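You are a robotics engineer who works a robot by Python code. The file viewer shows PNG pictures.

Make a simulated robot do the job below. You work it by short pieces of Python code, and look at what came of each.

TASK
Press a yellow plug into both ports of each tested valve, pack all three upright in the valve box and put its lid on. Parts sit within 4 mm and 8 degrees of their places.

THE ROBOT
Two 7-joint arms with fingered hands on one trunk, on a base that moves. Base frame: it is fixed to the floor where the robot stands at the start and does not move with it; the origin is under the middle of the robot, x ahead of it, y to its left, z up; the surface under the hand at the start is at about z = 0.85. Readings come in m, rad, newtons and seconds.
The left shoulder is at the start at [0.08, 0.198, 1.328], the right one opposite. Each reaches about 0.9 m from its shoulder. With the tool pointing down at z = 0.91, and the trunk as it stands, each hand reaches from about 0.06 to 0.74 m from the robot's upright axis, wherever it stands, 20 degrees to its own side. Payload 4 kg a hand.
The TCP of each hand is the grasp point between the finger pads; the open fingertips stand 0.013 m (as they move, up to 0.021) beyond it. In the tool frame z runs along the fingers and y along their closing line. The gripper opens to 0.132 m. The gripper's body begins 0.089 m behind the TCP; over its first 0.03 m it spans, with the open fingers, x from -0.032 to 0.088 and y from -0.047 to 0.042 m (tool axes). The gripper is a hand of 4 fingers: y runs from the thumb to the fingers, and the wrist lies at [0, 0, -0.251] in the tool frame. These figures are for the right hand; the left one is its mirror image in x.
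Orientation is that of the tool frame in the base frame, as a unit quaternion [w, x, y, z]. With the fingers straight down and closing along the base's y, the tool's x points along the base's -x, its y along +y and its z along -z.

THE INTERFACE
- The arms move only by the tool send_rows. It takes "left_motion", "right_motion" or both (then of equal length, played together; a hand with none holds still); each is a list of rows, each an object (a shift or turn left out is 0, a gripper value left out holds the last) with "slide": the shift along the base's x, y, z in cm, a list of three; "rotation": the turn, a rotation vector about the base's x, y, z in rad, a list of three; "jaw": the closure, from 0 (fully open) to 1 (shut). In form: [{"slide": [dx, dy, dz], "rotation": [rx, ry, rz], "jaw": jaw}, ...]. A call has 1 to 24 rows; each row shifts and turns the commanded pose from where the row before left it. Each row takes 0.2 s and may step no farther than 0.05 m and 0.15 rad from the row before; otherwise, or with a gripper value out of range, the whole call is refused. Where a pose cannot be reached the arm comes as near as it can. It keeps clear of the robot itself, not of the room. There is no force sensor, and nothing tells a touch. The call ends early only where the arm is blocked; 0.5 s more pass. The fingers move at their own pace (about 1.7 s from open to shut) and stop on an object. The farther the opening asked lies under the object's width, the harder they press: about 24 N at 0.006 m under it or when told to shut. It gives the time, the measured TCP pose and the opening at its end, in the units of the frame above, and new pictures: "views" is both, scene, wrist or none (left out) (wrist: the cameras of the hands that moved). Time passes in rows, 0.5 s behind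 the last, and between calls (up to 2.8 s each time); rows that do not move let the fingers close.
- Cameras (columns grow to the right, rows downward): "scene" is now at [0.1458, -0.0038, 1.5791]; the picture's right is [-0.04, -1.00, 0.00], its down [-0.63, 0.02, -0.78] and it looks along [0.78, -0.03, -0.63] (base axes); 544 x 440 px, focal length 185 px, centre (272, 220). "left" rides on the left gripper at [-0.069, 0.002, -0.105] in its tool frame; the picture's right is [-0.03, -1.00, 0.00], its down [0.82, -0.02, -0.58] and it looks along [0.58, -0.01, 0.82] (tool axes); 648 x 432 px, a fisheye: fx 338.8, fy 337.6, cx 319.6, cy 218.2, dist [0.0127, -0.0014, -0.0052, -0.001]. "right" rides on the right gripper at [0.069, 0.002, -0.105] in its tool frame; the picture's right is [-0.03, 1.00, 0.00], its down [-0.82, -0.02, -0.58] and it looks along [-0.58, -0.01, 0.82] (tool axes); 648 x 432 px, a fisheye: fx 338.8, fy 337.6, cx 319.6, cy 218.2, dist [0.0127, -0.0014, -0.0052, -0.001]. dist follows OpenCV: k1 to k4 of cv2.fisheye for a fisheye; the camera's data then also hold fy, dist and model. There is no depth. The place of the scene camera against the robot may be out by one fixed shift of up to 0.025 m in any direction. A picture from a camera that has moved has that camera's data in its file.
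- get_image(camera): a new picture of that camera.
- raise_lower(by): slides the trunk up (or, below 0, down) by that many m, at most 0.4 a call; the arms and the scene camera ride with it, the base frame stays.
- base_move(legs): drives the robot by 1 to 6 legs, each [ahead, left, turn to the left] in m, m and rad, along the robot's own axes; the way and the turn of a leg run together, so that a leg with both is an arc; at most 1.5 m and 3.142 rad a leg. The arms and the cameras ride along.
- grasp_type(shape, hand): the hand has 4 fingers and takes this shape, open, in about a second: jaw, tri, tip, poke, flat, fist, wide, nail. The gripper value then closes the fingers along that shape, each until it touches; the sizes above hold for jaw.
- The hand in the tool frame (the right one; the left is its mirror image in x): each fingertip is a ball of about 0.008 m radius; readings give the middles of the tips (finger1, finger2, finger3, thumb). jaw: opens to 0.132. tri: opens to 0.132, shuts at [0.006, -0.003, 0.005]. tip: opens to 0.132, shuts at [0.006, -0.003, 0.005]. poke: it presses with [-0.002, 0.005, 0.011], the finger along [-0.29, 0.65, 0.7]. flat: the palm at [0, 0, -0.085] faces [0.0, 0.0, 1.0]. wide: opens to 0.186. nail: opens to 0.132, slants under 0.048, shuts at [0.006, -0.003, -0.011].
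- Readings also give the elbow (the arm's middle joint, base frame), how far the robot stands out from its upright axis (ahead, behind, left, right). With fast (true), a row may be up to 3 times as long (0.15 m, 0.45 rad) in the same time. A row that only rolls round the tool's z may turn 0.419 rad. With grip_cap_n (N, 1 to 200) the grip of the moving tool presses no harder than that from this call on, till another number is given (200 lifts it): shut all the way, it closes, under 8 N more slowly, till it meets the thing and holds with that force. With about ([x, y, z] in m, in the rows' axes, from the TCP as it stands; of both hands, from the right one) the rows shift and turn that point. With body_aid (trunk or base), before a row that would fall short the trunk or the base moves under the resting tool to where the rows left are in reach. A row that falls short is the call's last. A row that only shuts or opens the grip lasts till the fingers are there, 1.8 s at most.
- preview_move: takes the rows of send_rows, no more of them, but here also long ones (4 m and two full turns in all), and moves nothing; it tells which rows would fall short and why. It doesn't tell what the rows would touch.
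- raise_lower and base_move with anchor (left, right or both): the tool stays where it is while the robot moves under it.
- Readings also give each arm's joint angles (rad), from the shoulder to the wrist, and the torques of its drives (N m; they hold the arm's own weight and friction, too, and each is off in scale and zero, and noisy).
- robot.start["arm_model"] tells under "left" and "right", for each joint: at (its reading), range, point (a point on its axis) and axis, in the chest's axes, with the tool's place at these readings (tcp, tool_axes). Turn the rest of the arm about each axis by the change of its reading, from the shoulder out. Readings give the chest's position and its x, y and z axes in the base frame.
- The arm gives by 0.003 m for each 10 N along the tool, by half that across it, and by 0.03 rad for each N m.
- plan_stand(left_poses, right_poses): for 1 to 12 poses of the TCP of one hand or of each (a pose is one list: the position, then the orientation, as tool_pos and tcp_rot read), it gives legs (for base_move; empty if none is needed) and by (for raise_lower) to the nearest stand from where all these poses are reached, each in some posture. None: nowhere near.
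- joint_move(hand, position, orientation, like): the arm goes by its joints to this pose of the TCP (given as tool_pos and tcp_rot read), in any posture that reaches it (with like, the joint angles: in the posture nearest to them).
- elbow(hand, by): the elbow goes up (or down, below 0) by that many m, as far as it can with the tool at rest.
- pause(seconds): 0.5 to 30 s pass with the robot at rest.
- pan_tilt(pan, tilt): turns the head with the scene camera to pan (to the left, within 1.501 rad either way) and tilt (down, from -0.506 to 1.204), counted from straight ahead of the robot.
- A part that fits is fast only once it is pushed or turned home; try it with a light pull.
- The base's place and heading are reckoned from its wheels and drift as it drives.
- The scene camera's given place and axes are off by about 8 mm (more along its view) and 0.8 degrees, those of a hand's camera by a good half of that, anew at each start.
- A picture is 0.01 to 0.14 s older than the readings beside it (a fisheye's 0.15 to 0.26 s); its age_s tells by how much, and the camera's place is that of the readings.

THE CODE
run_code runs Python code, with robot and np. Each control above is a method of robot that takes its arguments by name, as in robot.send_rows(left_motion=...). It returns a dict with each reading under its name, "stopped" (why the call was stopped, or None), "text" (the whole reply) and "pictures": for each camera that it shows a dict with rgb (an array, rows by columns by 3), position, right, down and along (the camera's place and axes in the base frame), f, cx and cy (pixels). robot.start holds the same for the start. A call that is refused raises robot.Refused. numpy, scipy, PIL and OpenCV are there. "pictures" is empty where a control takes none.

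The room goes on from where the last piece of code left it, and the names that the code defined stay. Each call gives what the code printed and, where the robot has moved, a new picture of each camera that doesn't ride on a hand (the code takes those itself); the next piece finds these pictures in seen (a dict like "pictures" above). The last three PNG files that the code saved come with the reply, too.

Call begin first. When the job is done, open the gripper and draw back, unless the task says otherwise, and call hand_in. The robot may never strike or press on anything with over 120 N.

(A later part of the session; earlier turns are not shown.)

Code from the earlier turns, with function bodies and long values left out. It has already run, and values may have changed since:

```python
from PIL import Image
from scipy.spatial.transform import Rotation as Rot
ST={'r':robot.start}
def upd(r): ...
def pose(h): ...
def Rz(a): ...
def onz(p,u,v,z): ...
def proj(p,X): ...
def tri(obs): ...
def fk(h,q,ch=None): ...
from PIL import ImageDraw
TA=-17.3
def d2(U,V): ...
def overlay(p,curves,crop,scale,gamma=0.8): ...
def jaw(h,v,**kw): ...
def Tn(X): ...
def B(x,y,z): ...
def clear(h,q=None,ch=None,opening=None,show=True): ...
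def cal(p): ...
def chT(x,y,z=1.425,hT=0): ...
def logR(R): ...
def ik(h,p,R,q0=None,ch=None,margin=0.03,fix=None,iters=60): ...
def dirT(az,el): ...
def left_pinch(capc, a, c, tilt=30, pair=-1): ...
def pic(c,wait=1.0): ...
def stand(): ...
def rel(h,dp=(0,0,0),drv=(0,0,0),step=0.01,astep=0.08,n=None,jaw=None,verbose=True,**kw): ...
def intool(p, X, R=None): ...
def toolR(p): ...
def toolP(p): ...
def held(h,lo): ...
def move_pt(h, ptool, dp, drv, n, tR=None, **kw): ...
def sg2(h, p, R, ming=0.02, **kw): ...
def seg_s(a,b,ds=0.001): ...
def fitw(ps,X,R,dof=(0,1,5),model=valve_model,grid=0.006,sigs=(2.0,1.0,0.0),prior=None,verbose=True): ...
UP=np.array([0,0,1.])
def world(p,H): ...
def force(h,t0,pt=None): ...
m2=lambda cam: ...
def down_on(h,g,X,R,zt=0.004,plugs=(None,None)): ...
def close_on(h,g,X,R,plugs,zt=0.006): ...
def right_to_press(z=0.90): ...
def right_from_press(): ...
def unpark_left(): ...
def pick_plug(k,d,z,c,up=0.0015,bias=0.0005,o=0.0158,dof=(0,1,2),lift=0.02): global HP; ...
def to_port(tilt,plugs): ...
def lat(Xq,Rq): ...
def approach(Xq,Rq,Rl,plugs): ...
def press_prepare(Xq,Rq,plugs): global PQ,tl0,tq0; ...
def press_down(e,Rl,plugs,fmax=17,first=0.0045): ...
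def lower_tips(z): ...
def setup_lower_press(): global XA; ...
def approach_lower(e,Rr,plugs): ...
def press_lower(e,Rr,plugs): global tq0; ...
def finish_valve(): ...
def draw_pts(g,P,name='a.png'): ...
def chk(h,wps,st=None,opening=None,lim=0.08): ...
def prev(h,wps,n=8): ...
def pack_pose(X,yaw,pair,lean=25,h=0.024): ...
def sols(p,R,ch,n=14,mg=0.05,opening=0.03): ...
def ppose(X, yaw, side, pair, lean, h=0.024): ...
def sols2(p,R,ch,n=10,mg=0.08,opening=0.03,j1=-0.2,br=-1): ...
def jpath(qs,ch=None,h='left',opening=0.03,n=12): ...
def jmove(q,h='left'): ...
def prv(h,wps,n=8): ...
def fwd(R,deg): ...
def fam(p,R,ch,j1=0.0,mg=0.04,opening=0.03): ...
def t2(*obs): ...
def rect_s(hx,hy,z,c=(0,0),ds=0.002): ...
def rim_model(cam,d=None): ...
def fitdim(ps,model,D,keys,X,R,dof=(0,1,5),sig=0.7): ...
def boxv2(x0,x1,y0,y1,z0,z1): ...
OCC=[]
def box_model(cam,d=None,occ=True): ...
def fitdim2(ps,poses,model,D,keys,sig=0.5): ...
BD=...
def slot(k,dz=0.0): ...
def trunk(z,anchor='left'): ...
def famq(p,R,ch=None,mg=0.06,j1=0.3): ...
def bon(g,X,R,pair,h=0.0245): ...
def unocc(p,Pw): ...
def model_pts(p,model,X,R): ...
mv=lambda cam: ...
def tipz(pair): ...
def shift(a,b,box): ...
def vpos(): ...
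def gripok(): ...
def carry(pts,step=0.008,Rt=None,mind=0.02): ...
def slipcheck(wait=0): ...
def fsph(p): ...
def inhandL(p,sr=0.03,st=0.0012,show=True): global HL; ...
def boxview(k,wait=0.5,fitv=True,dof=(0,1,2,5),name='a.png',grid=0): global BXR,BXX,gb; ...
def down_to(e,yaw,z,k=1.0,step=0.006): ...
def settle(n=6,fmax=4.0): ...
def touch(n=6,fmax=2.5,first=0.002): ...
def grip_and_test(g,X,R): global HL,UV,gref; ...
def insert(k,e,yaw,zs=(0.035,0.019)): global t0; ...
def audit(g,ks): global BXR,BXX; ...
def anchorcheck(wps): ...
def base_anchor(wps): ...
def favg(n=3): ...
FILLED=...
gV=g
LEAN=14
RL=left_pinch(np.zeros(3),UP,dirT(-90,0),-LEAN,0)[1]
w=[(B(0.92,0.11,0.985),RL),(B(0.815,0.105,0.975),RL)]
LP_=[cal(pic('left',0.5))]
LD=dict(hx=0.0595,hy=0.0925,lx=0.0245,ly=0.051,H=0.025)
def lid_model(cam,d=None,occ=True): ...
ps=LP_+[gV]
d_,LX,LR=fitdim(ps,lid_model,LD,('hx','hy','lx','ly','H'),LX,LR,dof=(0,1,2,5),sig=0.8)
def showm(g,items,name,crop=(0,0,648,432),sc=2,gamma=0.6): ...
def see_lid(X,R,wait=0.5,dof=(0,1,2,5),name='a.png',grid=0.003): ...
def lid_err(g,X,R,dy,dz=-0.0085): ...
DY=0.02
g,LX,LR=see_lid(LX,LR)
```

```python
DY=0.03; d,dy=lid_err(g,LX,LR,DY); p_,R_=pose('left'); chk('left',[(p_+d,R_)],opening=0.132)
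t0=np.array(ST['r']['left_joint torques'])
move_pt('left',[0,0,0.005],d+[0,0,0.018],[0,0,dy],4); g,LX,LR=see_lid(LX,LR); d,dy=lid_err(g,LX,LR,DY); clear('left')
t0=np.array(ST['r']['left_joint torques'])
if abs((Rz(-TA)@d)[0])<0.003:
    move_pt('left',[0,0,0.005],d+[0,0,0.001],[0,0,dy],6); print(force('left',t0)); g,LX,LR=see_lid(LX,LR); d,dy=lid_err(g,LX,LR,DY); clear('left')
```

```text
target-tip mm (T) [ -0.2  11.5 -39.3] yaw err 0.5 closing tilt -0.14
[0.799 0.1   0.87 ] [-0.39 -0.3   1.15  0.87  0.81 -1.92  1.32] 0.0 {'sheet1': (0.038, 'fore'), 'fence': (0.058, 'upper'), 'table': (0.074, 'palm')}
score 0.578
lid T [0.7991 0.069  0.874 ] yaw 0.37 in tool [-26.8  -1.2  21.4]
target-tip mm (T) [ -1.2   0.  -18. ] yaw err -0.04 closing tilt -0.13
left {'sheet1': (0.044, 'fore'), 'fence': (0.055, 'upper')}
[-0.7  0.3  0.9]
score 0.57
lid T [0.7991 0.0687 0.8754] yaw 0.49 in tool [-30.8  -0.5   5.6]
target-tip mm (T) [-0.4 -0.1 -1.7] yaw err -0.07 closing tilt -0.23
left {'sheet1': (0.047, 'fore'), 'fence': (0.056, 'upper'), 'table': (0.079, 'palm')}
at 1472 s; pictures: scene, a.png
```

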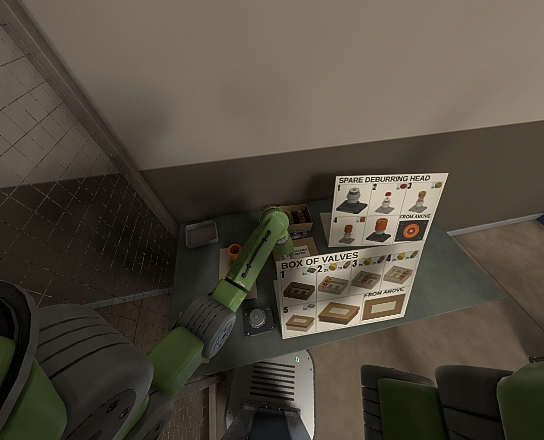

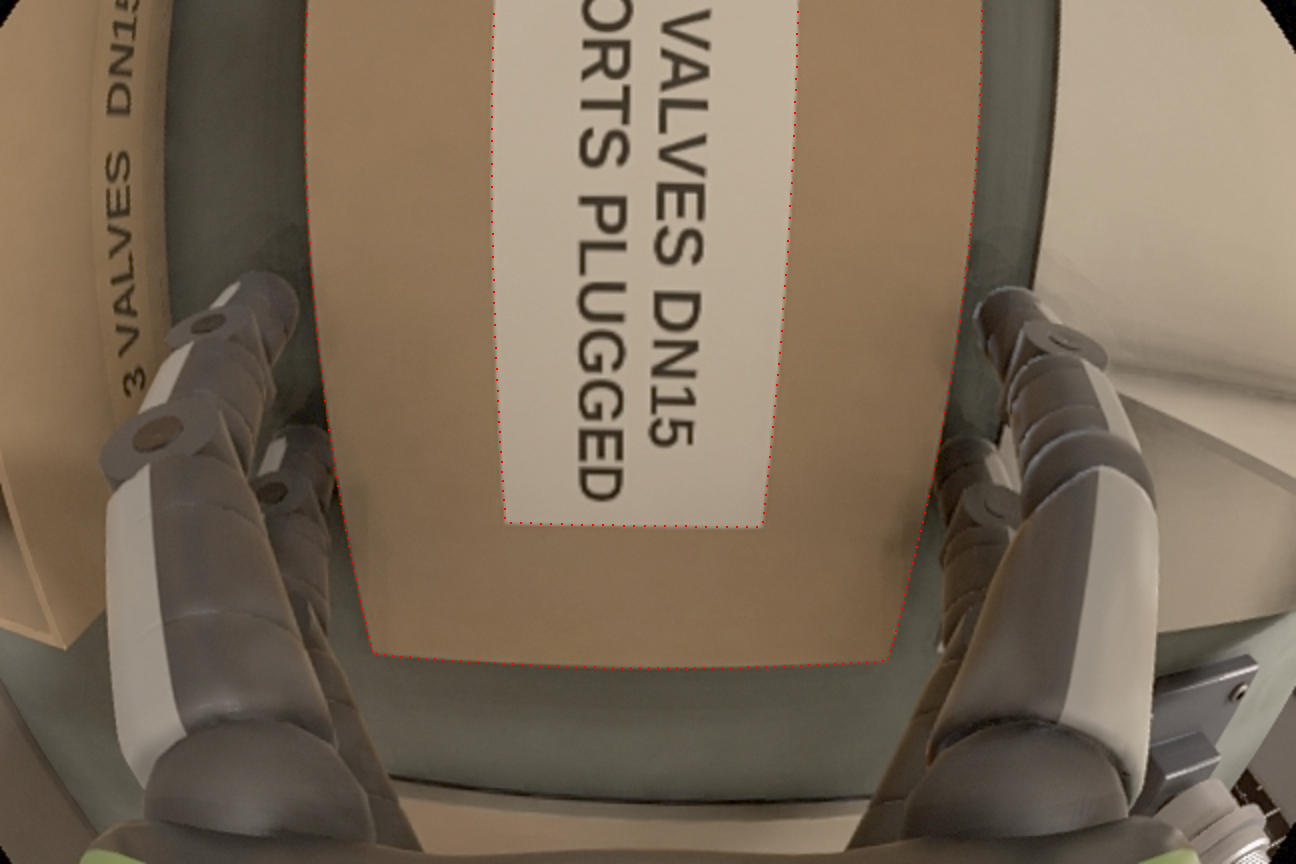

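```python
rel('left',[0,0,-0.0025],n=2); print(force('left',t0))
jaw('left',1.0,grip_cap_n=200); g,LX,LR=see_lid(LX,LR,name='b.png'); HD=list(intool(g,LX,LR))
def lid_in(wait=0.5,name='a.png'):
    global HD
    g=cal(pic('left',wait)); X0,R0=world(g,HD)
    X,R=fitw([g],X0,R0,dof=range(6),model=lid_model,grid=0,sigs=(1.0,0.4,0.0),prior=lambda X,R:0.001*np.sum(((X-X0)/0.002)**2)+0.001*np.sum((logR(R@R0.T)/0.02)**2),verbose=False)
    HD=list(intool(g,X,R)); Rt=Rz(-TA)@R
    print('lid in hand',(HD[0]*1000).round(1),'T',Tn(X).round(4),'up',Rt[:,2].round(3),'yaw',np.degrees(np.arctan2(Rt[1,0],Rt[0,0])).round(2),'open',ST['r']['left_opening'])
    if name: showm(g,[(X,R,lid_model,'red')],name)
    return g,X,R
lid_in(name=None); rel('left',[0,0,0.012],step=0.003); lid_in(); lid_in(3);
```

```text
left T [0.7979 0.1005 0.8701] moved-cmd mm [-0.1  0.   0.8] open 0.1309 t 1472.8
[0.4 0.3 0.4]
left jaw 1.0 open 0.1147 [[-0.0178, 0.0638, 0.0058], [0.0183, 0.064, 0.0058], [0.0178, -0.064, 0.0058], [-0.0181, -0.064, 0.0062]]
score 0.524
lid T [0.7984 0.0687 0.8738] yaw 0.31 in tool [-31.6  -0.6   3.8]
lid in hand [-31.3  -0.6   3.7] T [0.7984 0.0689 0.874 ] up [-0.001  0.006  1.   ] yaw 0.34 open 0.1145
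left T [0.7982 0.1008 0.8792] moved-cmd mm [ 0.5  0.1 -3.1] open 0.1145 t 1476.5
lid in hand [-31.4  -0.6   3.9] T [0.7968 0.0682 0.8839] up [-0.002 -0.002  1.   ] yaw 0.46 open 0.1145
lid in hand [-31.3  -0.6   3.9] T [0.7967 0.0682 0.8839] up [-0.002 -0.002  1.   ] yaw 0.47 open 0.1145
at 1480 s; pictures: scene, b.png, a.png
```

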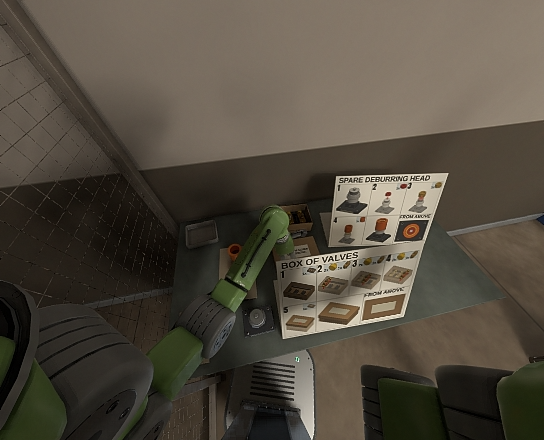

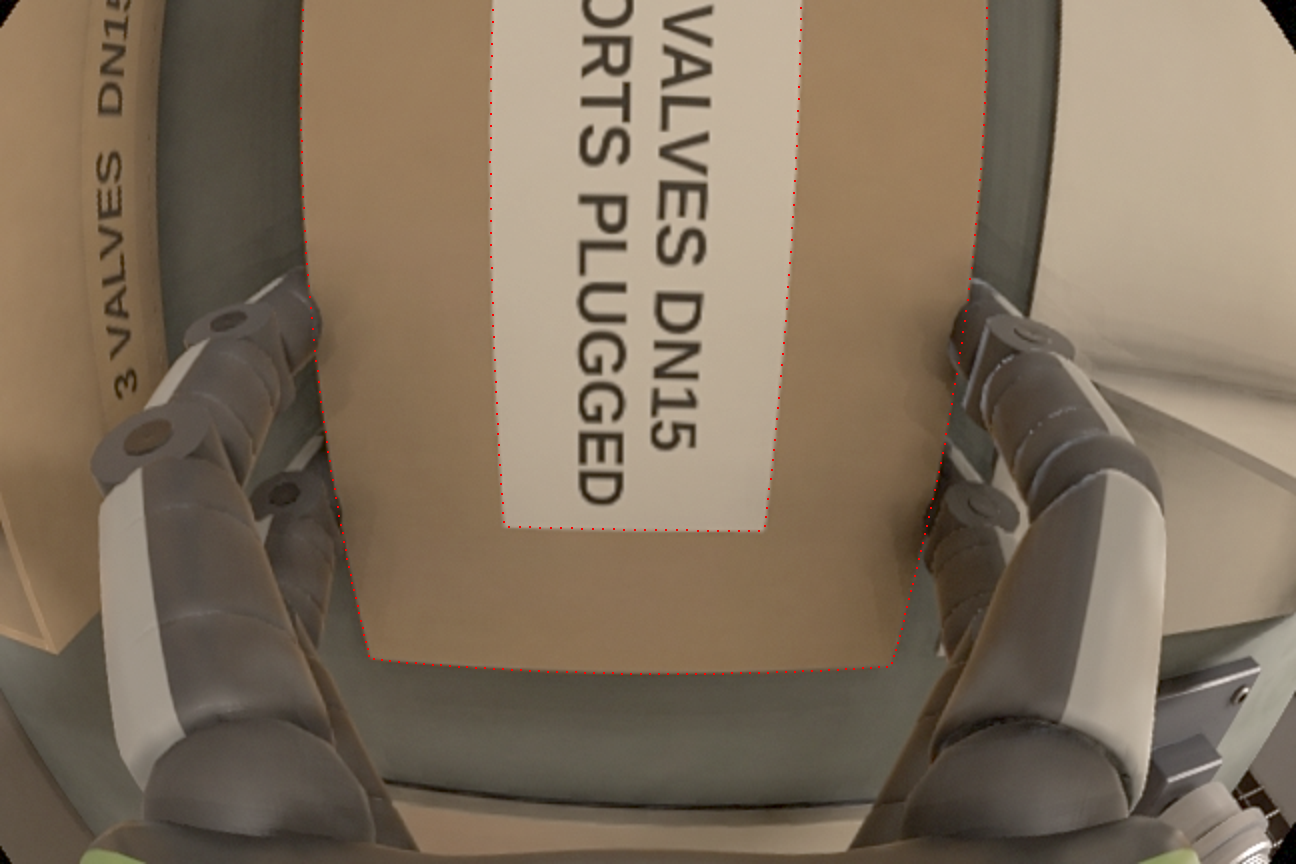

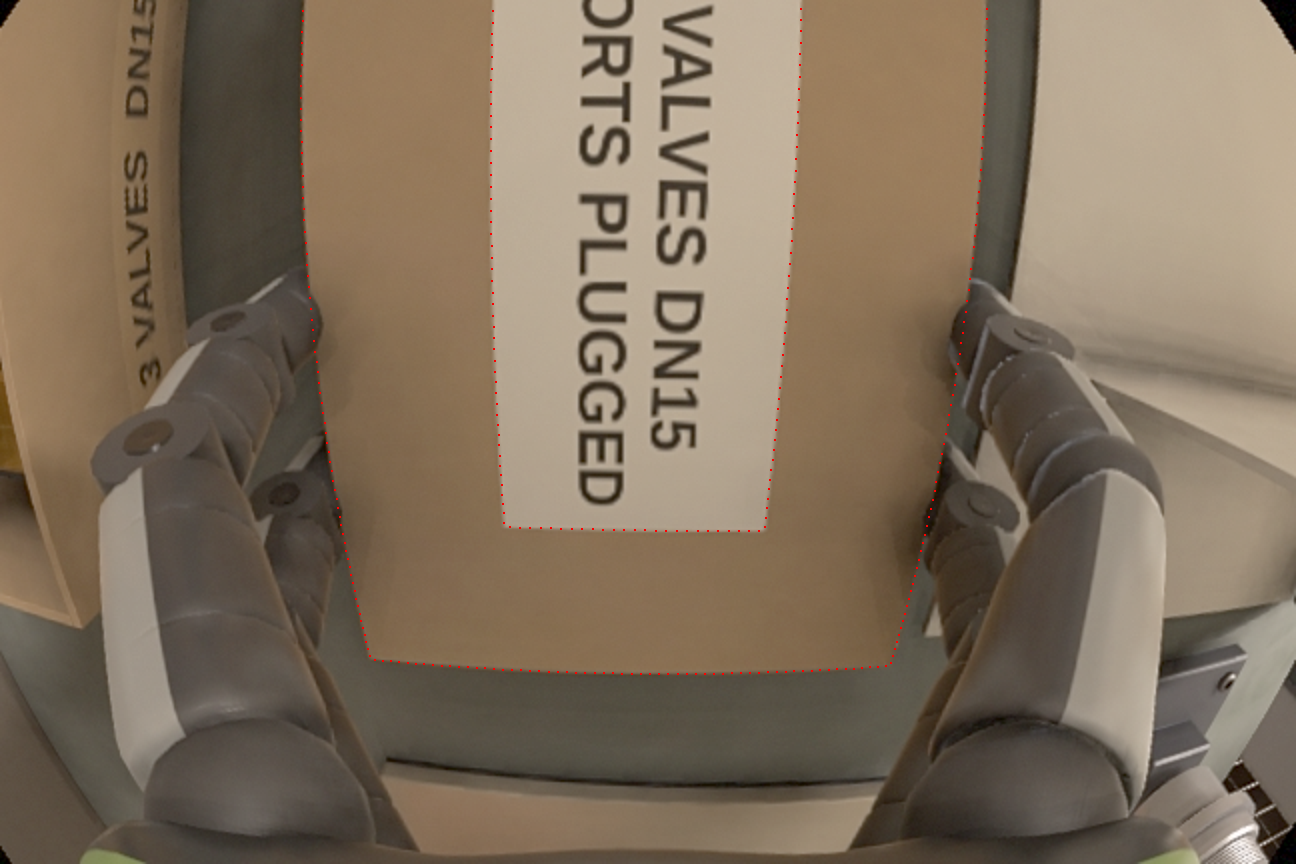

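```python
def lidpose(x,y,z,yaw,H=None):
    H=H or HD; Rw=Rz(TA+yaw); Rt=Rw@H[1].T; return B(x,y,z)-Rt@H[0],Rt
w1=[lidpose(0.80,0.072,0.955,0.4),lidpose(0.925,0.24,0.955,0.4)]
w2=[lidpose(0.925,0.24,0.955,a) for a in (-45,-90,-135,-180)]
w3=[lidpose(0.975,0.262,0.955,-180),lidpose(0.975,0.262,0.874,-180)]
chk('left',w1+w2+w3,opening=0.12); print(prv('left',w1+w2+w3,3))
```

```text
[0.8   0.103 0.951] [-0.38 -0.35  1.38  0.86  0.95 -2.16  1.48] 0.0 {'sheet1': (0.043, 'fore'), 'fence': (0.053, 'upper')}
[0.925 0.271 0.951] [ 0.11 -0.11  1.25  0.72  1.08 -2.28  1.09] 0.0 {'sheet1': (0.064, 'fore'), 'orange': (0.026, 'finger'), 'ring': (0.073, 'finger'), 'fence': (0.056, 'upper')}
[0.948 0.262 0.951] [ 0.08  0.27  0.96  0.55  1.19 -2.49  0.47] 0.0 {'orange': (0.026, 'finger'), 'wall': (0.039, 'wrist')}
[0.956 0.239 0.951] [-0.03  0.55  0.65  0.56  1.17 -2.63 -0.13] 0.0 {'orange': (0.041, 'finger'), 'wall': (0.013, 'wrist')}
[0.947 0.217 0.951] [-0.15  0.58  0.49  0.74  1.14 -2.79 -0.71] 0.0 {'orange': (0.077, 'finger'), 'wall': (0.015, 'wrist')}
[0.924 0.209 0.951] [-0.25  0.39  0.52  1.03  1.06 -2.86 -1.4 ] 0.0 {'sheet1': (0.071, 'mid'), 'orange': (0.059, 'finger'), 'wall': (0.049, 'wrist')}
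[0.974 0.231 0.951] [-0.17  0.62  0.26  1.03  0.88 -2.67 -1.64] 0.0 {'sheet1': (0.072, 'mid'), 'orange': (0.057, 'finger'), 'wall': (0.037, 'finger')}
[0.974 0.231 0.87 ] [-0.17  0.68  0.03  0.99  0.59 -2.26 -1.9 ] 0.0 {'orange': (0.05, 'finger'), 'wall': (0.037, 'finger'), 'table': (0.074, 'palm')}
True
at 1480 s; pictures: scene
```

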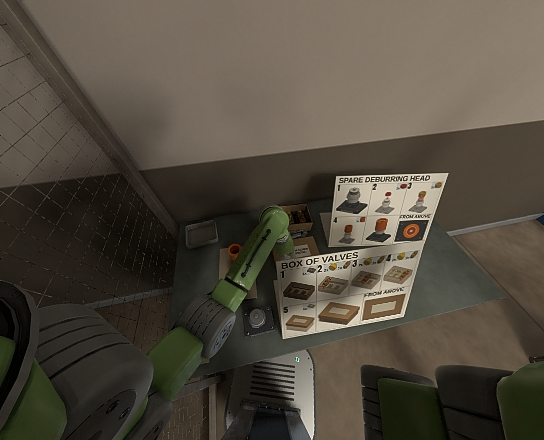

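```python
def simw(wps,ch,q,opening=0.12,n=4):
    p0,R0=fk('left',q,ch)
    for p,R in wps:
        rv=logR(R@R0.T); w={}; em=0
        for t in np.linspace(0,1,n+1)[1:]:
            q,e=ik('left',p0+(p-p0)*t,Rot.from_rotvec(rv*t).as_matrix()@R0,q,ch,0.0); em=max(em,e)
            for k,v in clear('left',q,ch,opening,False).items():
                if k not in w or v[0]<w[k][0]: w[k]=v
        print(Tn(p).round(3),q.round(2),round(em,4),{k:v for k,v in w.items() if v[0]<0.06}); p0,R0=p,R
sx,sy,sh=stand(); print(sx,sy,sh,ST['r']['chest position'][2])
TX,TY,TZ=0.89,0.25,0.958
w1=[lidpose(0.80,0.072,0.958,0.4),lidpose(TX,TY,TZ,0.4)]
w2=[lidpose(TX,TY,TZ,a) for a in (-45,-90,-135,-180)]
w3=[lidpose(0.975,0.262,0.95,-180),lidpose(0.975,0.262,0.874,-180)]
for cz in (1.385,1.415): print(cz); simw(w1+w2+w3,chT(sx,sy,cz,sh),np.array(ST['r']['left_joint angles']))
```

```text
0.3494549923482215 0.25559302757279495 -16.715445886577466 1.3447
1.385
[0.8   0.103 0.954] [-0.39 -0.31  1.27  0.86  0.88 -2.05  1.41] 0.0 {'sheet1': (0.045, 'fore'), 'fence': (0.049, 'upper')}
[0.89  0.281 0.954] [ 0.1  -0.28  1.25  0.84  1.02 -2.2   1.04] 0.0 {'orange': (0.029, 'finger'), 'ring': (0.057, 'finger'), 'fence': (0.052, 'upper')}
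[0.913 0.272 0.954] [ 0.07  0.09  1.02  0.65  1.14 -2.42  0.42] 0.0 {'orange': (0.029, 'finger')}
[0.921 0.249 0.954] [-0.04  0.34  0.76  0.62  1.13 -2.58 -0.17] 0.0 {'orange': (0.038, 'finger'), 'wall': (0.048, 'wrist')}
[0.912 0.227 0.954] [-0.18  0.39  0.6   0.8   1.07 -2.71 -0.76] 0.0 {'orange': (0.057, 'finger'), 'wall': (0.052, 'wrist')}
[0.889 0.219 0.954] [-0.28  0.27  0.48  1.17  1.01 -2.8  -1.42] 0.0 {'orange': (0.055, 'finger')}
[0.974 0.231 0.946] [-0.18  0.67  0.11  1.02  0.7  -2.42 -1.8 ] 0.0 {'orange': (0.049, 'finger'), 'wall': (0.037, 'finger')}
[0.974 0.231 0.87 ] [-0.18  0.75 -0.06  0.87  0.47 -2.04 -1.99] 0.0 {'orange': (0.05, 'finger'), 'wall': (0.037, 'finger')}
1.415
[0.8   0.103 0.954] [-0.39 -0.3   1.19  0.86  0.83 -1.96  1.35] 0.0 {'sheet1': (0.052, 'fore'), 'fence': (0.05, 'upper')}
[0.89  0.281 0.954] [ 0.1  -0.26  1.17  0.85  0.96 -2.11  0.96] 0.0 {'orange': (0.029, 'finger'), 'ring': (0.057, 'finger'), 'fence': (0.054, 'upper')}
[0.913 0.272 0.954] [ 0.07  0.1   0.94  0.66  1.06 -2.31  0.33] 0.0 {'orange': (0.029, 'finger')}
[0.921 0.249 0.954] [-0.04  0.36  0.68  0.62  1.01 -2.43 -0.28] 0.0 {'orange': (0.038, 'finger'), 'wall': (0.048, 'wrist')}
[0.912 0.227 0.954] [-0.18  0.4   0.54  0.77  0.92 -2.52 -0.9 ] 0.0 {'orange': (0.057, 'finger'), 'wall': (0.052, 'wrist')}
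[0.889 0.219 0.954] [-0.28  0.25  0.49  1.1   0.81 -2.56 -1.6 ] 0.0 {'orange': (0.055, 'finger')}
[0.974 0.231 0.946] [-0.18  0.62  0.2   0.86  0.58 -2.24 -1.9 ] 0.0 {'orange': (0.049, 'finger'), 'wall': (0.037, 'finger')}
[0.974 0.231 0.87 ] [-0.18  0.76 -0.02  0.68  0.37 -1.86 -2.06] 0.0 {'orange': (0.05, 'finger'), 'wall': (0.037, 'finger')}
at 1480 s; pictures: none, as the robot has not moved
```

```python
r=upd(robot.raise_lower(by=0.072)); print(r['chest position'][2]); lid_in(name=None)
def lgo(ws,step=0.012,astep=0.08,mind=0.02):
    for w in ws:
        r=sg2('left',*w,step=step,astep=astep,mind=mind,opening=0.12)
        if r is None or r.get('stopped') or not held('left',0.11): return False
    print(ST['r']['left_joint angles'],ST['r']['chest position'][2]); return True
ok=lgo([lidpose(TX,TY,TZ,0.4)]); lid_in(name=None)
if ok: ok=lgo([lidpose(TX,TY,TZ,a) for a in (-45,-90)]); lid_in(name='b.png')
if ok: ok=lgo([lidpose(TX,TY,TZ,a) for a in (-135,-180)]); lid_in()
```

```text
1.4145
lid in hand [-31.3  -0.6   4. ] T [0.7968 0.0687 0.9551] up [-0.002 -0.002  1.   ] yaw 0.34 open 0.1145
left at [0.9384 0.0106 0.9568] err mm [-0.647   0.315   2.4866] ang 0.08 open 0.1145 t 1485.8
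left {'orange': (0.033, 'finger'), 'ring': (0.06, 'finger'), 'fence': (0.078, 'upper')}
[0.112, -0.298, 1.216, 0.838, 0.967, -2.112, 0.953] 1.4145
lid in hand [-31.1  -1.1   4. ] T [0.8895 0.2495 0.959 ] up [0.001 0.002 1.   ] yaw 0.28 open 0.1145
left at [ 0.9589 -0.0058  0.9515] err mm [ 1.3449 -0.0532 -2.9422] ang 0.22 open 0.1148 t 1488.7
left {'orange': (0.03, 'finger'), 'ring': (0.078, 'finger'), 'wall': (0.076, 'wrist')}
left at [ 0.9571 -0.03    0.9553] err mm [-2.0233 -0.4145  0.8578] ang 0.69 open 0.1148 t 1491.1
left {'orange': (0.05, 'finger'), 'wall': (0.049, 'wrist')}
[-0.031, 0.311, 0.782, 0.583, 1.04, -2.461, -0.262] 1.4091
lid in hand [-31.4  -1.2   3.4] T [0.8882 0.2492 0.961 ] up [0.019 0.    1.   ] yaw -89.41 open 0.1135
left at [ 0.9444 -0.0498  0.9536] err mm [ 1.0653 -2.013  -0.5249] ang 0.59 open 0.1135 t 1494.0
left {}
left at [ 0.9185 -0.0462  0.9569] err mm [-0.841   3.0571  2.7751] ang 0.38 open 0.1135 t 1496.4
left {'sheet1': (0.069, 'elbow'), 'orange': (0.057, 'finger')}
[-0.269, 0.176, 0.62, 1.066, 0.867, -2.62, -1.571] 1.405
lid in hand [-31.3  -1.3   3.6] T [0.8893 0.2507 0.9607] up [ 0.002 -0.001  1.   ] yaw 179.9 open 0.1135
at 1497 s; pictures: scene, b.png, a.png
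```

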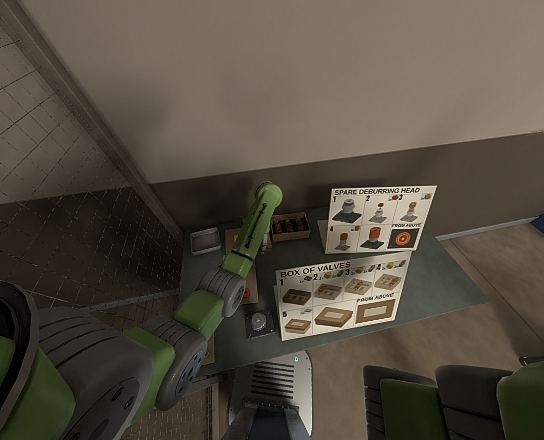

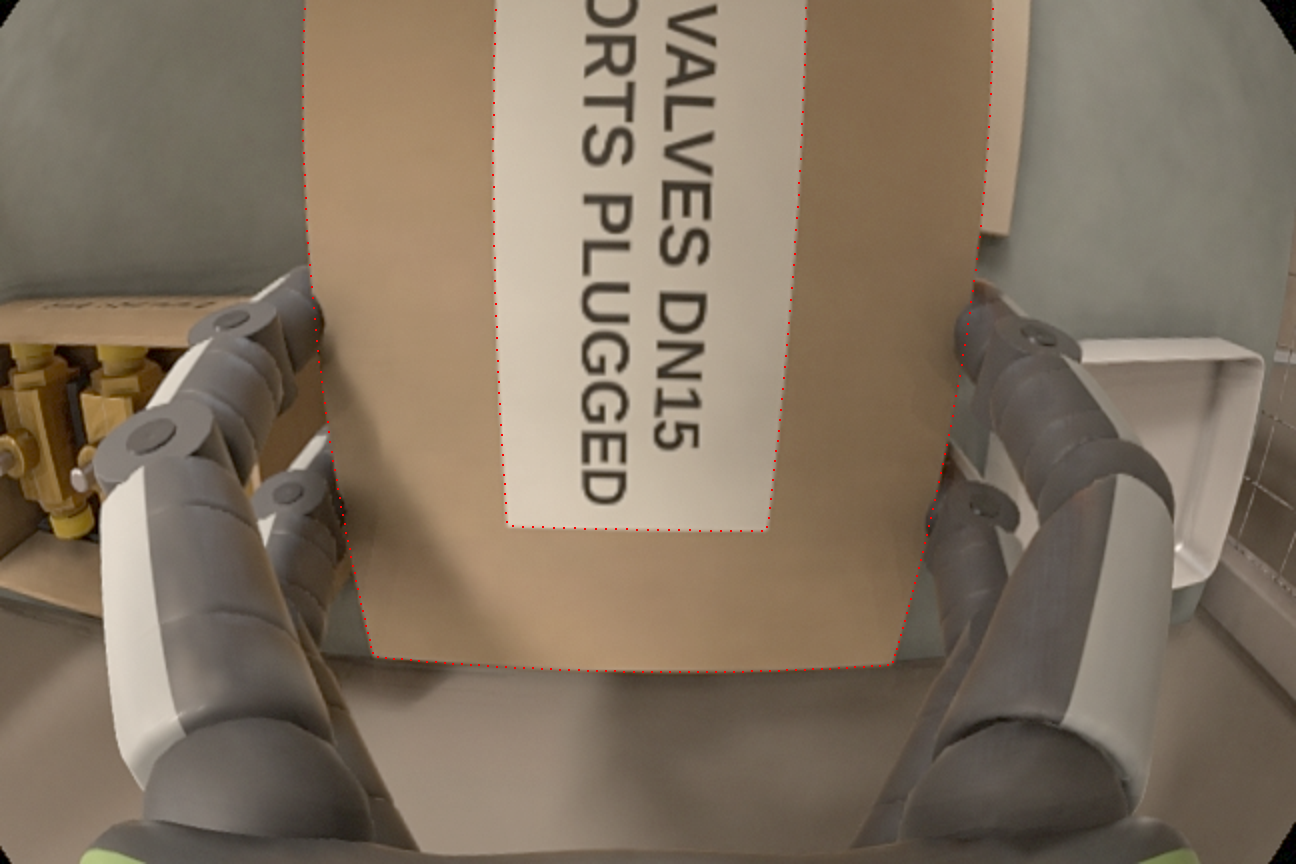

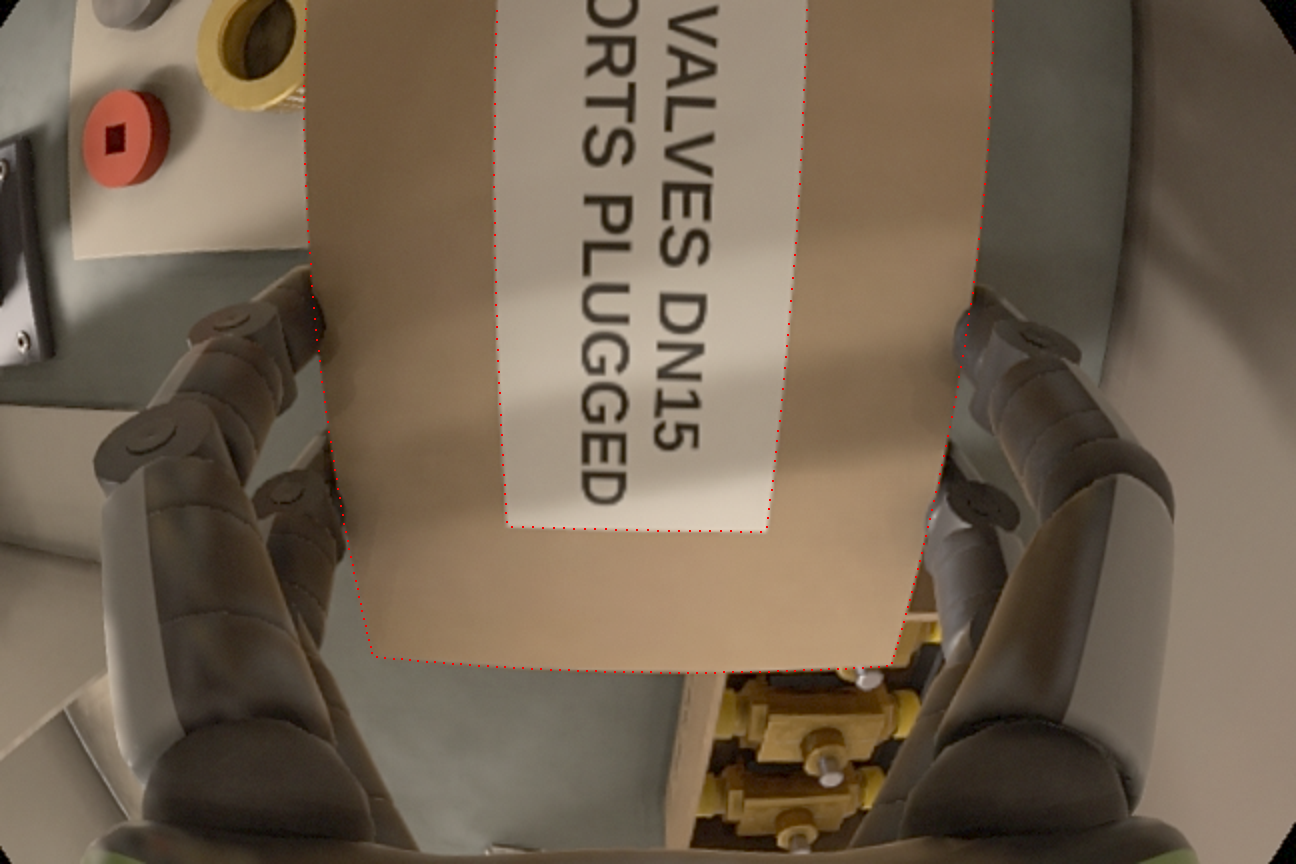

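```python
ok=lgo([lidpose(0.972,0.262,0.945,-180),lidpose(0.972,0.262,0.884,-180)],step=0.01); g,LX,LR=lid_in(name='b.png')
t0=np.array(ST['r']['left_joint torques'])
if ok:
    for i in range(8):
        rel('left',[0,0,-0.002],n=2,verbose=False); F=force('left',t0); p_,R_=pose('left'); print(Tn(p_+R_@HD[0]).round(4),F)
        if F[2]>2.5: break
    g,LX,LR=lid_in()
```

```text
left at [ 1.0008 -0.0628  0.9393] err mm [-0.4995 -1.2261 -1.9468] ang 0.41 open 0.1135 t 1499.1
left {'orange': (0.057, 'finger'), 'wall': (0.046, 'finger')}
left at [ 1.0012 -0.0598  0.8808] err mm [-0.0995  1.7739  0.5532] ang 0.4 open 0.1135 t 1500.8
left {'orange': (0.048, 'finger'), 'wall': (0.046, 'finger')}
[-0.173, 0.613, 0.166, 0.721, 0.426, -1.955, -2.026] 1.4147
lid in hand [-31.4  -1.2   3.4] T [0.9732 0.2637 0.8846] up [-0.008 -0.003  1.   ] yaw -179.92 open 0.1135
[0.9713 0.2636 0.8823] [-0.2  0.3  0. ]
[0.973  0.262  0.8822] [ 0.4  0.2 -0.5]
[0.9715 0.2634 0.8799] [-0.5  0.3  0.1]
[0.9729 0.2617 0.8771] [-0.6  0.1  0.8]
[0.973  0.2628 0.8755] [-0.6  0.2  0.2]
[0.9735 0.2624 0.8747] [-1.4  0.6  3.2]
lid in hand [-31.4  -1.2   3.3] T [0.9734 0.2636 0.874 ] up [-0.    -0.004  1.   ] yaw -179.83 open 0.1135
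at 1505 s; pictures: scene, b.png, a.png
```

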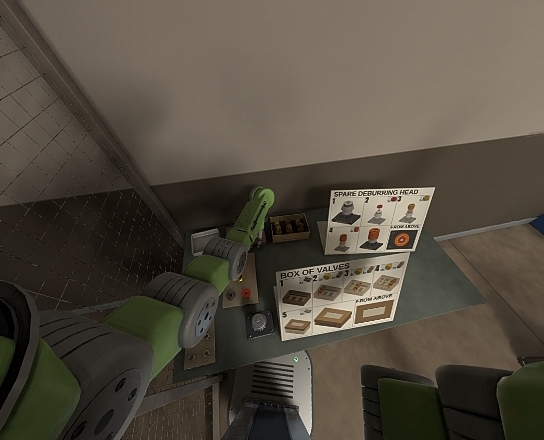

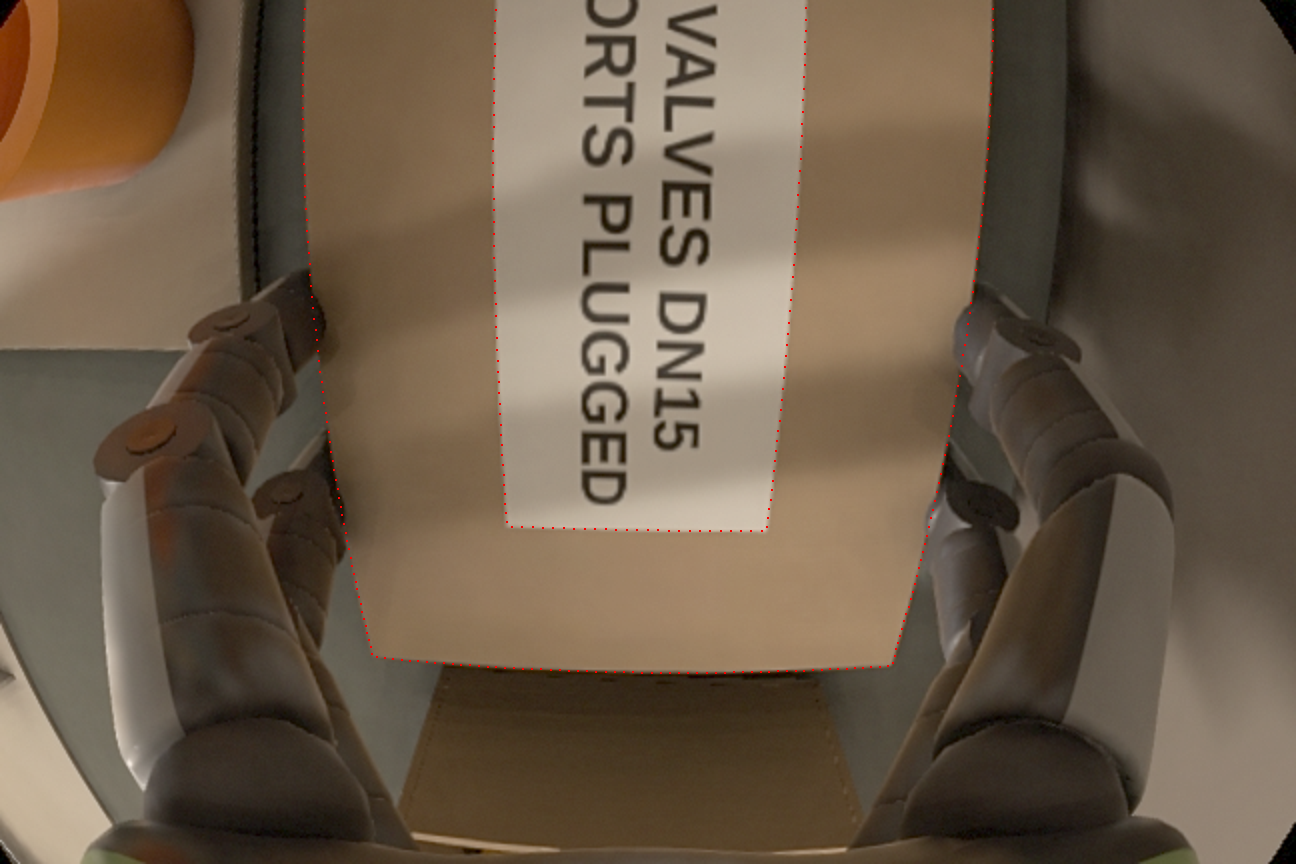

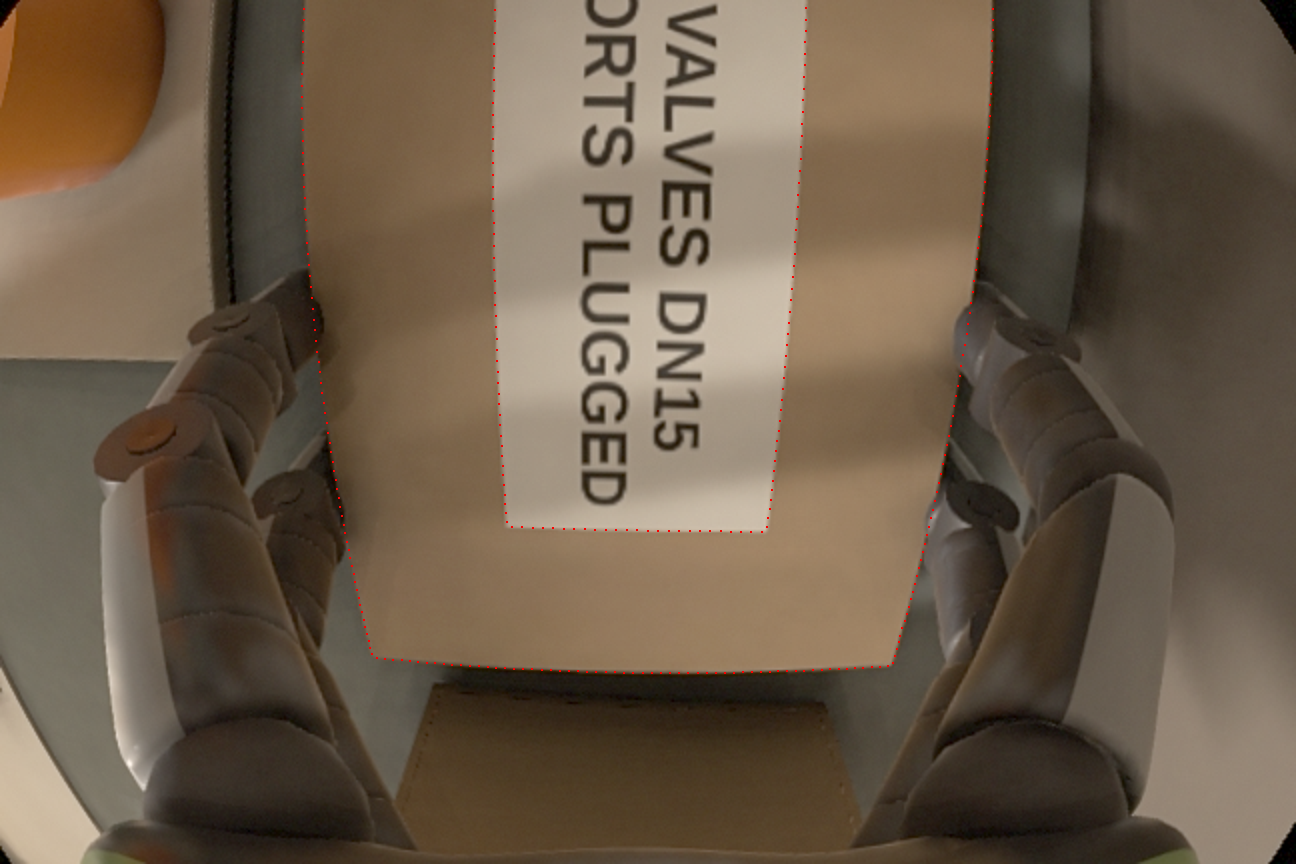

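```python
jaw('left',0.0); rel('left',[0,0,0.02],step=0.004); rel('left',[0,0,0.05],step=0.012)
g,LX,LR=see_lid(LX,LR,name='b.png'); gL1=g
def tool(x,y,z,camaz,lean): return left_pinch(B(x,y,z),UP,dirT(camaz,0),-lean,0)
ws=[tool(0.93,0.26,0.95,90,3),tool(0.92,0.26,0.955,150,0),tool(0.92,0.26,0.955,210,0),tool(0.93,0.27,0.96,268,10)]
chk('left',ws,opening=0.132)
if prv('left',ws,5):
    for w in ws:
        r=sg2('left',*w,step=0.02,astep=0.13,mind=0.02)
        if r is None or r.get('stopped'): break
print(ST['r']['left_joint angles'])
```

```text
left jaw 0.0 open 0.1314 [[-0.018, 0.0738, 0.0048], [0.0176, 0.0736, 0.0063], [0.018, -0.0732, 0.0059], [-0.0184, -0.0735, 0.0054]]
left T [0.9732 0.2318 0.8892] moved-cmd mm [ 1.7 -0.1  0.5] open 0.131 t 1508.1
left T [0.9723 0.2321 0.9384] moved-cmd mm [-0.7  0.6 -0.8] open 0.131 t 1509.6
score 0.612
lid T [0.9738 0.2637 0.875 ] yaw 180.16 in tool [-14.2  -0.2  70.7]
[0.93  0.26  0.955] [-0.07  0.19  0.59  1.07  0.85 -2.39 -1.89] 0.0 {'orange': (0.034, 'finger'), 'wall': (0.039, 'finger')}
[0.92 0.26 0.96] [-0.05  0.06  0.79  0.99  0.87 -2.34 -0.88] 0.0 {'orange': (0.037, 'finger'), 'wall': (0.076, 'finger')}
[0.92 0.26 0.96] [-0.05  0.01  0.94  0.86  0.82 -2.26  0.11] 0.0 {'orange': (0.039, 'finger')}
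[0.93  0.271 0.965] [ 0.07 -0.06  1.08  0.73  0.91 -2.13  0.96] 0.0 {'orange': (0.038, 'finger'), 'wall': (0.075, 'finger')}
left at [ 0.9707 -0.0213  0.9545] err mm [ 0.0363  0.6229 -0.4931] ang 0.32 open 0.131 t 1511.1
left {'orange': (0.035, 'finger'), 'wall': (0.078, 'finger')}
left at [ 0.9608 -0.018   0.9606] err mm [-0.3758  0.7531  0.6   ] ang 0.33 open 0.131 t 1513.4
left {}
left at [ 0.96   -0.0194  0.9605] err mm [-1.1758 -0.6469  0.5   ] ang 0.54 open 0.131 t 1515.6
left {'orange': (0.039, 'finger')}
left at [ 0.9729 -0.0108  0.9663] err mm [-1.0419  0.4872  1.376 ] ang 0.16 open 0.131 t 1517.6
left {'orange': (0.043, 'finger'), 'wall': (0.077, 'finger')}
[0.07, -0.077, 1.147, 0.686, 0.915, -2.133, 0.958]
at 1518 s; pictures: scene, b.png
```

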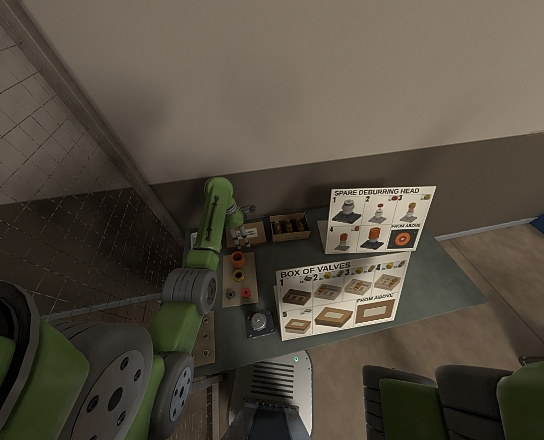

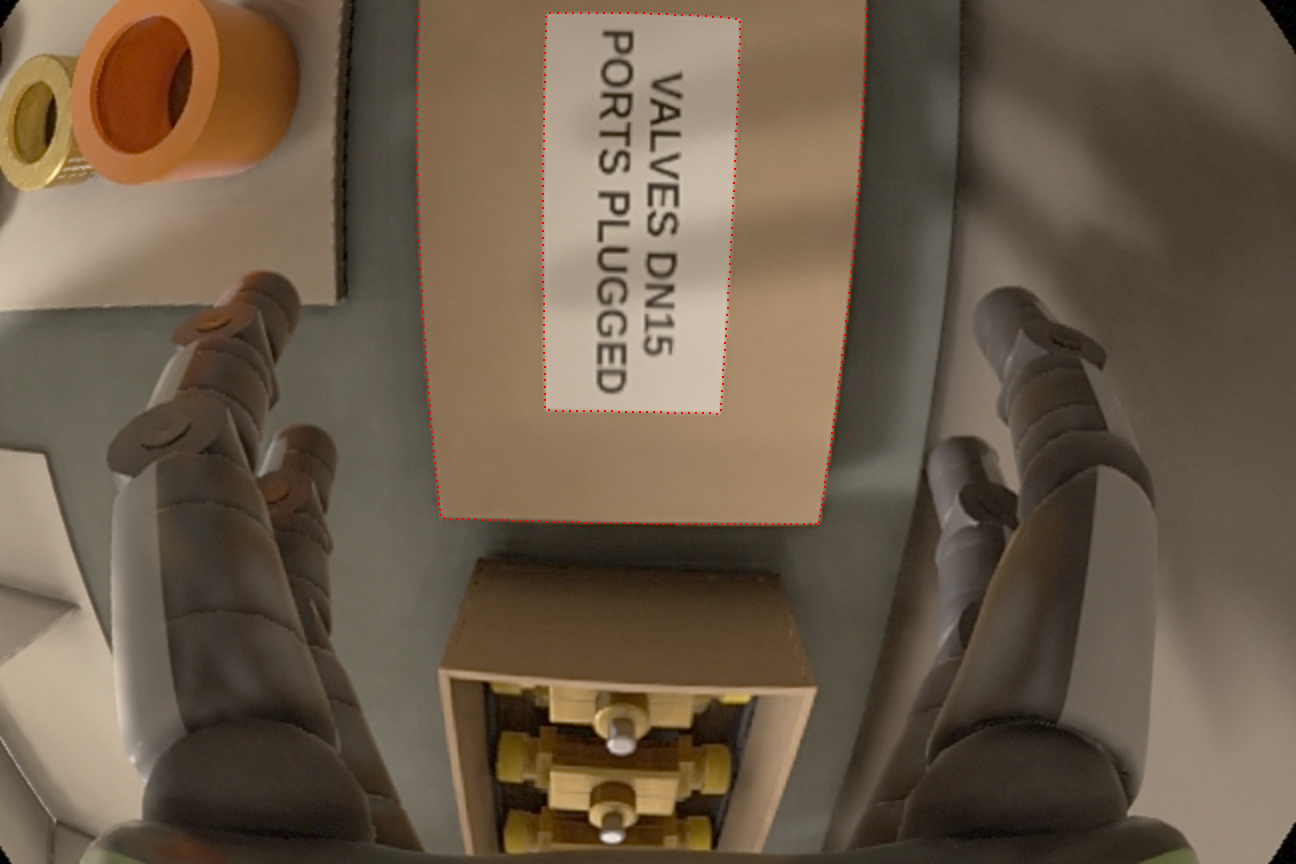

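```python
LEAN=12; DY=0.015
r=sg2('left',*tool(0.972,0.205,0.975,-90,LEAN),step=0.02,mind=0.025); trunk(1.345)
g,LX,LR=see_lid(LX,Rz(TA+0.16),name='b.png'); gL2=g
BXX,BXR=B(0.9683,0.0503,0.8508),Rz(TA-3.0)
REF=[]
for z in (0.955,0.930):
    c=BXX+BXR@[0,DY,0]; r=sg2('left',*left_pinch(np.r_[c[:2],z],UP,dirT(-93,0),-LEAN,0),step=0.015,mind=0.025)
    g=cal(pic('left',0.7)); REF.append(g); print(ST['r']['left_joint angles'],ST['r']['chest position'][2])
OCC[:]=[boxv2(-0.048,0.048,j*BD['pitch']-0.014,j*BD['pitch']+0.014,0.004,0.031) for j in FILLED]
BXX,BXR=fitw([g],BXX,BXR,dof=(0,1,2,5),model=box_model,grid=0.002,sigs=(1.0,0.5,0.0)); print(Tn(BXX))
showm(g,[(BXX,BXR,box_model,'red'),(BXX+[0,0,0.088],BXR,lid_model,'cyan')],'a.png')
```

```text
left at [ 0.9966 -0.0851  0.9773] err mm [ 1.4431  0.4439 -2.5907] ang 0.31 open 0.131 t 1519.0
left {'wall': (0.034, 'finger')}
chest 1.3567 tool moved [-1.1 -1.9  1.5] [-0.021, 0.222, 1.086, 0.515, 0.965, -2.176, 1.117] 1520.9
score 0.582
lid T [0.972  0.2639 0.8734] yaw 0.15 in tool [79.7 -1.6 89.9]
left at [ 0.9501 -0.2178  0.9579] err mm [-1.5297  0.5438 -1.9907] ang 0.26 open 0.131 t 1523.9
left {'sheet1': (0.078, 'mid'), 'wall': (0.039, 'finger')}
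[-0.255, 0.569, 0.747, 0.382, 0.817, -1.944, 1.145] 1.3519
left at [ 0.9515 -0.2175  0.9349] err mm [-0.1297  0.8438  0.0093] ang 0.24 open 0.131 t 1525.4
left {'sheet1': (0.076, 'mid'), 'wall': (0.037, 'finger')}
[-0.253, 0.579, 0.682, 0.386, 0.784, -1.874, 1.1] 1.3519
score 0.433
[0.9685 0.0504 0.8511]
at 1526 s; pictures: scene, b.png, a.png
```

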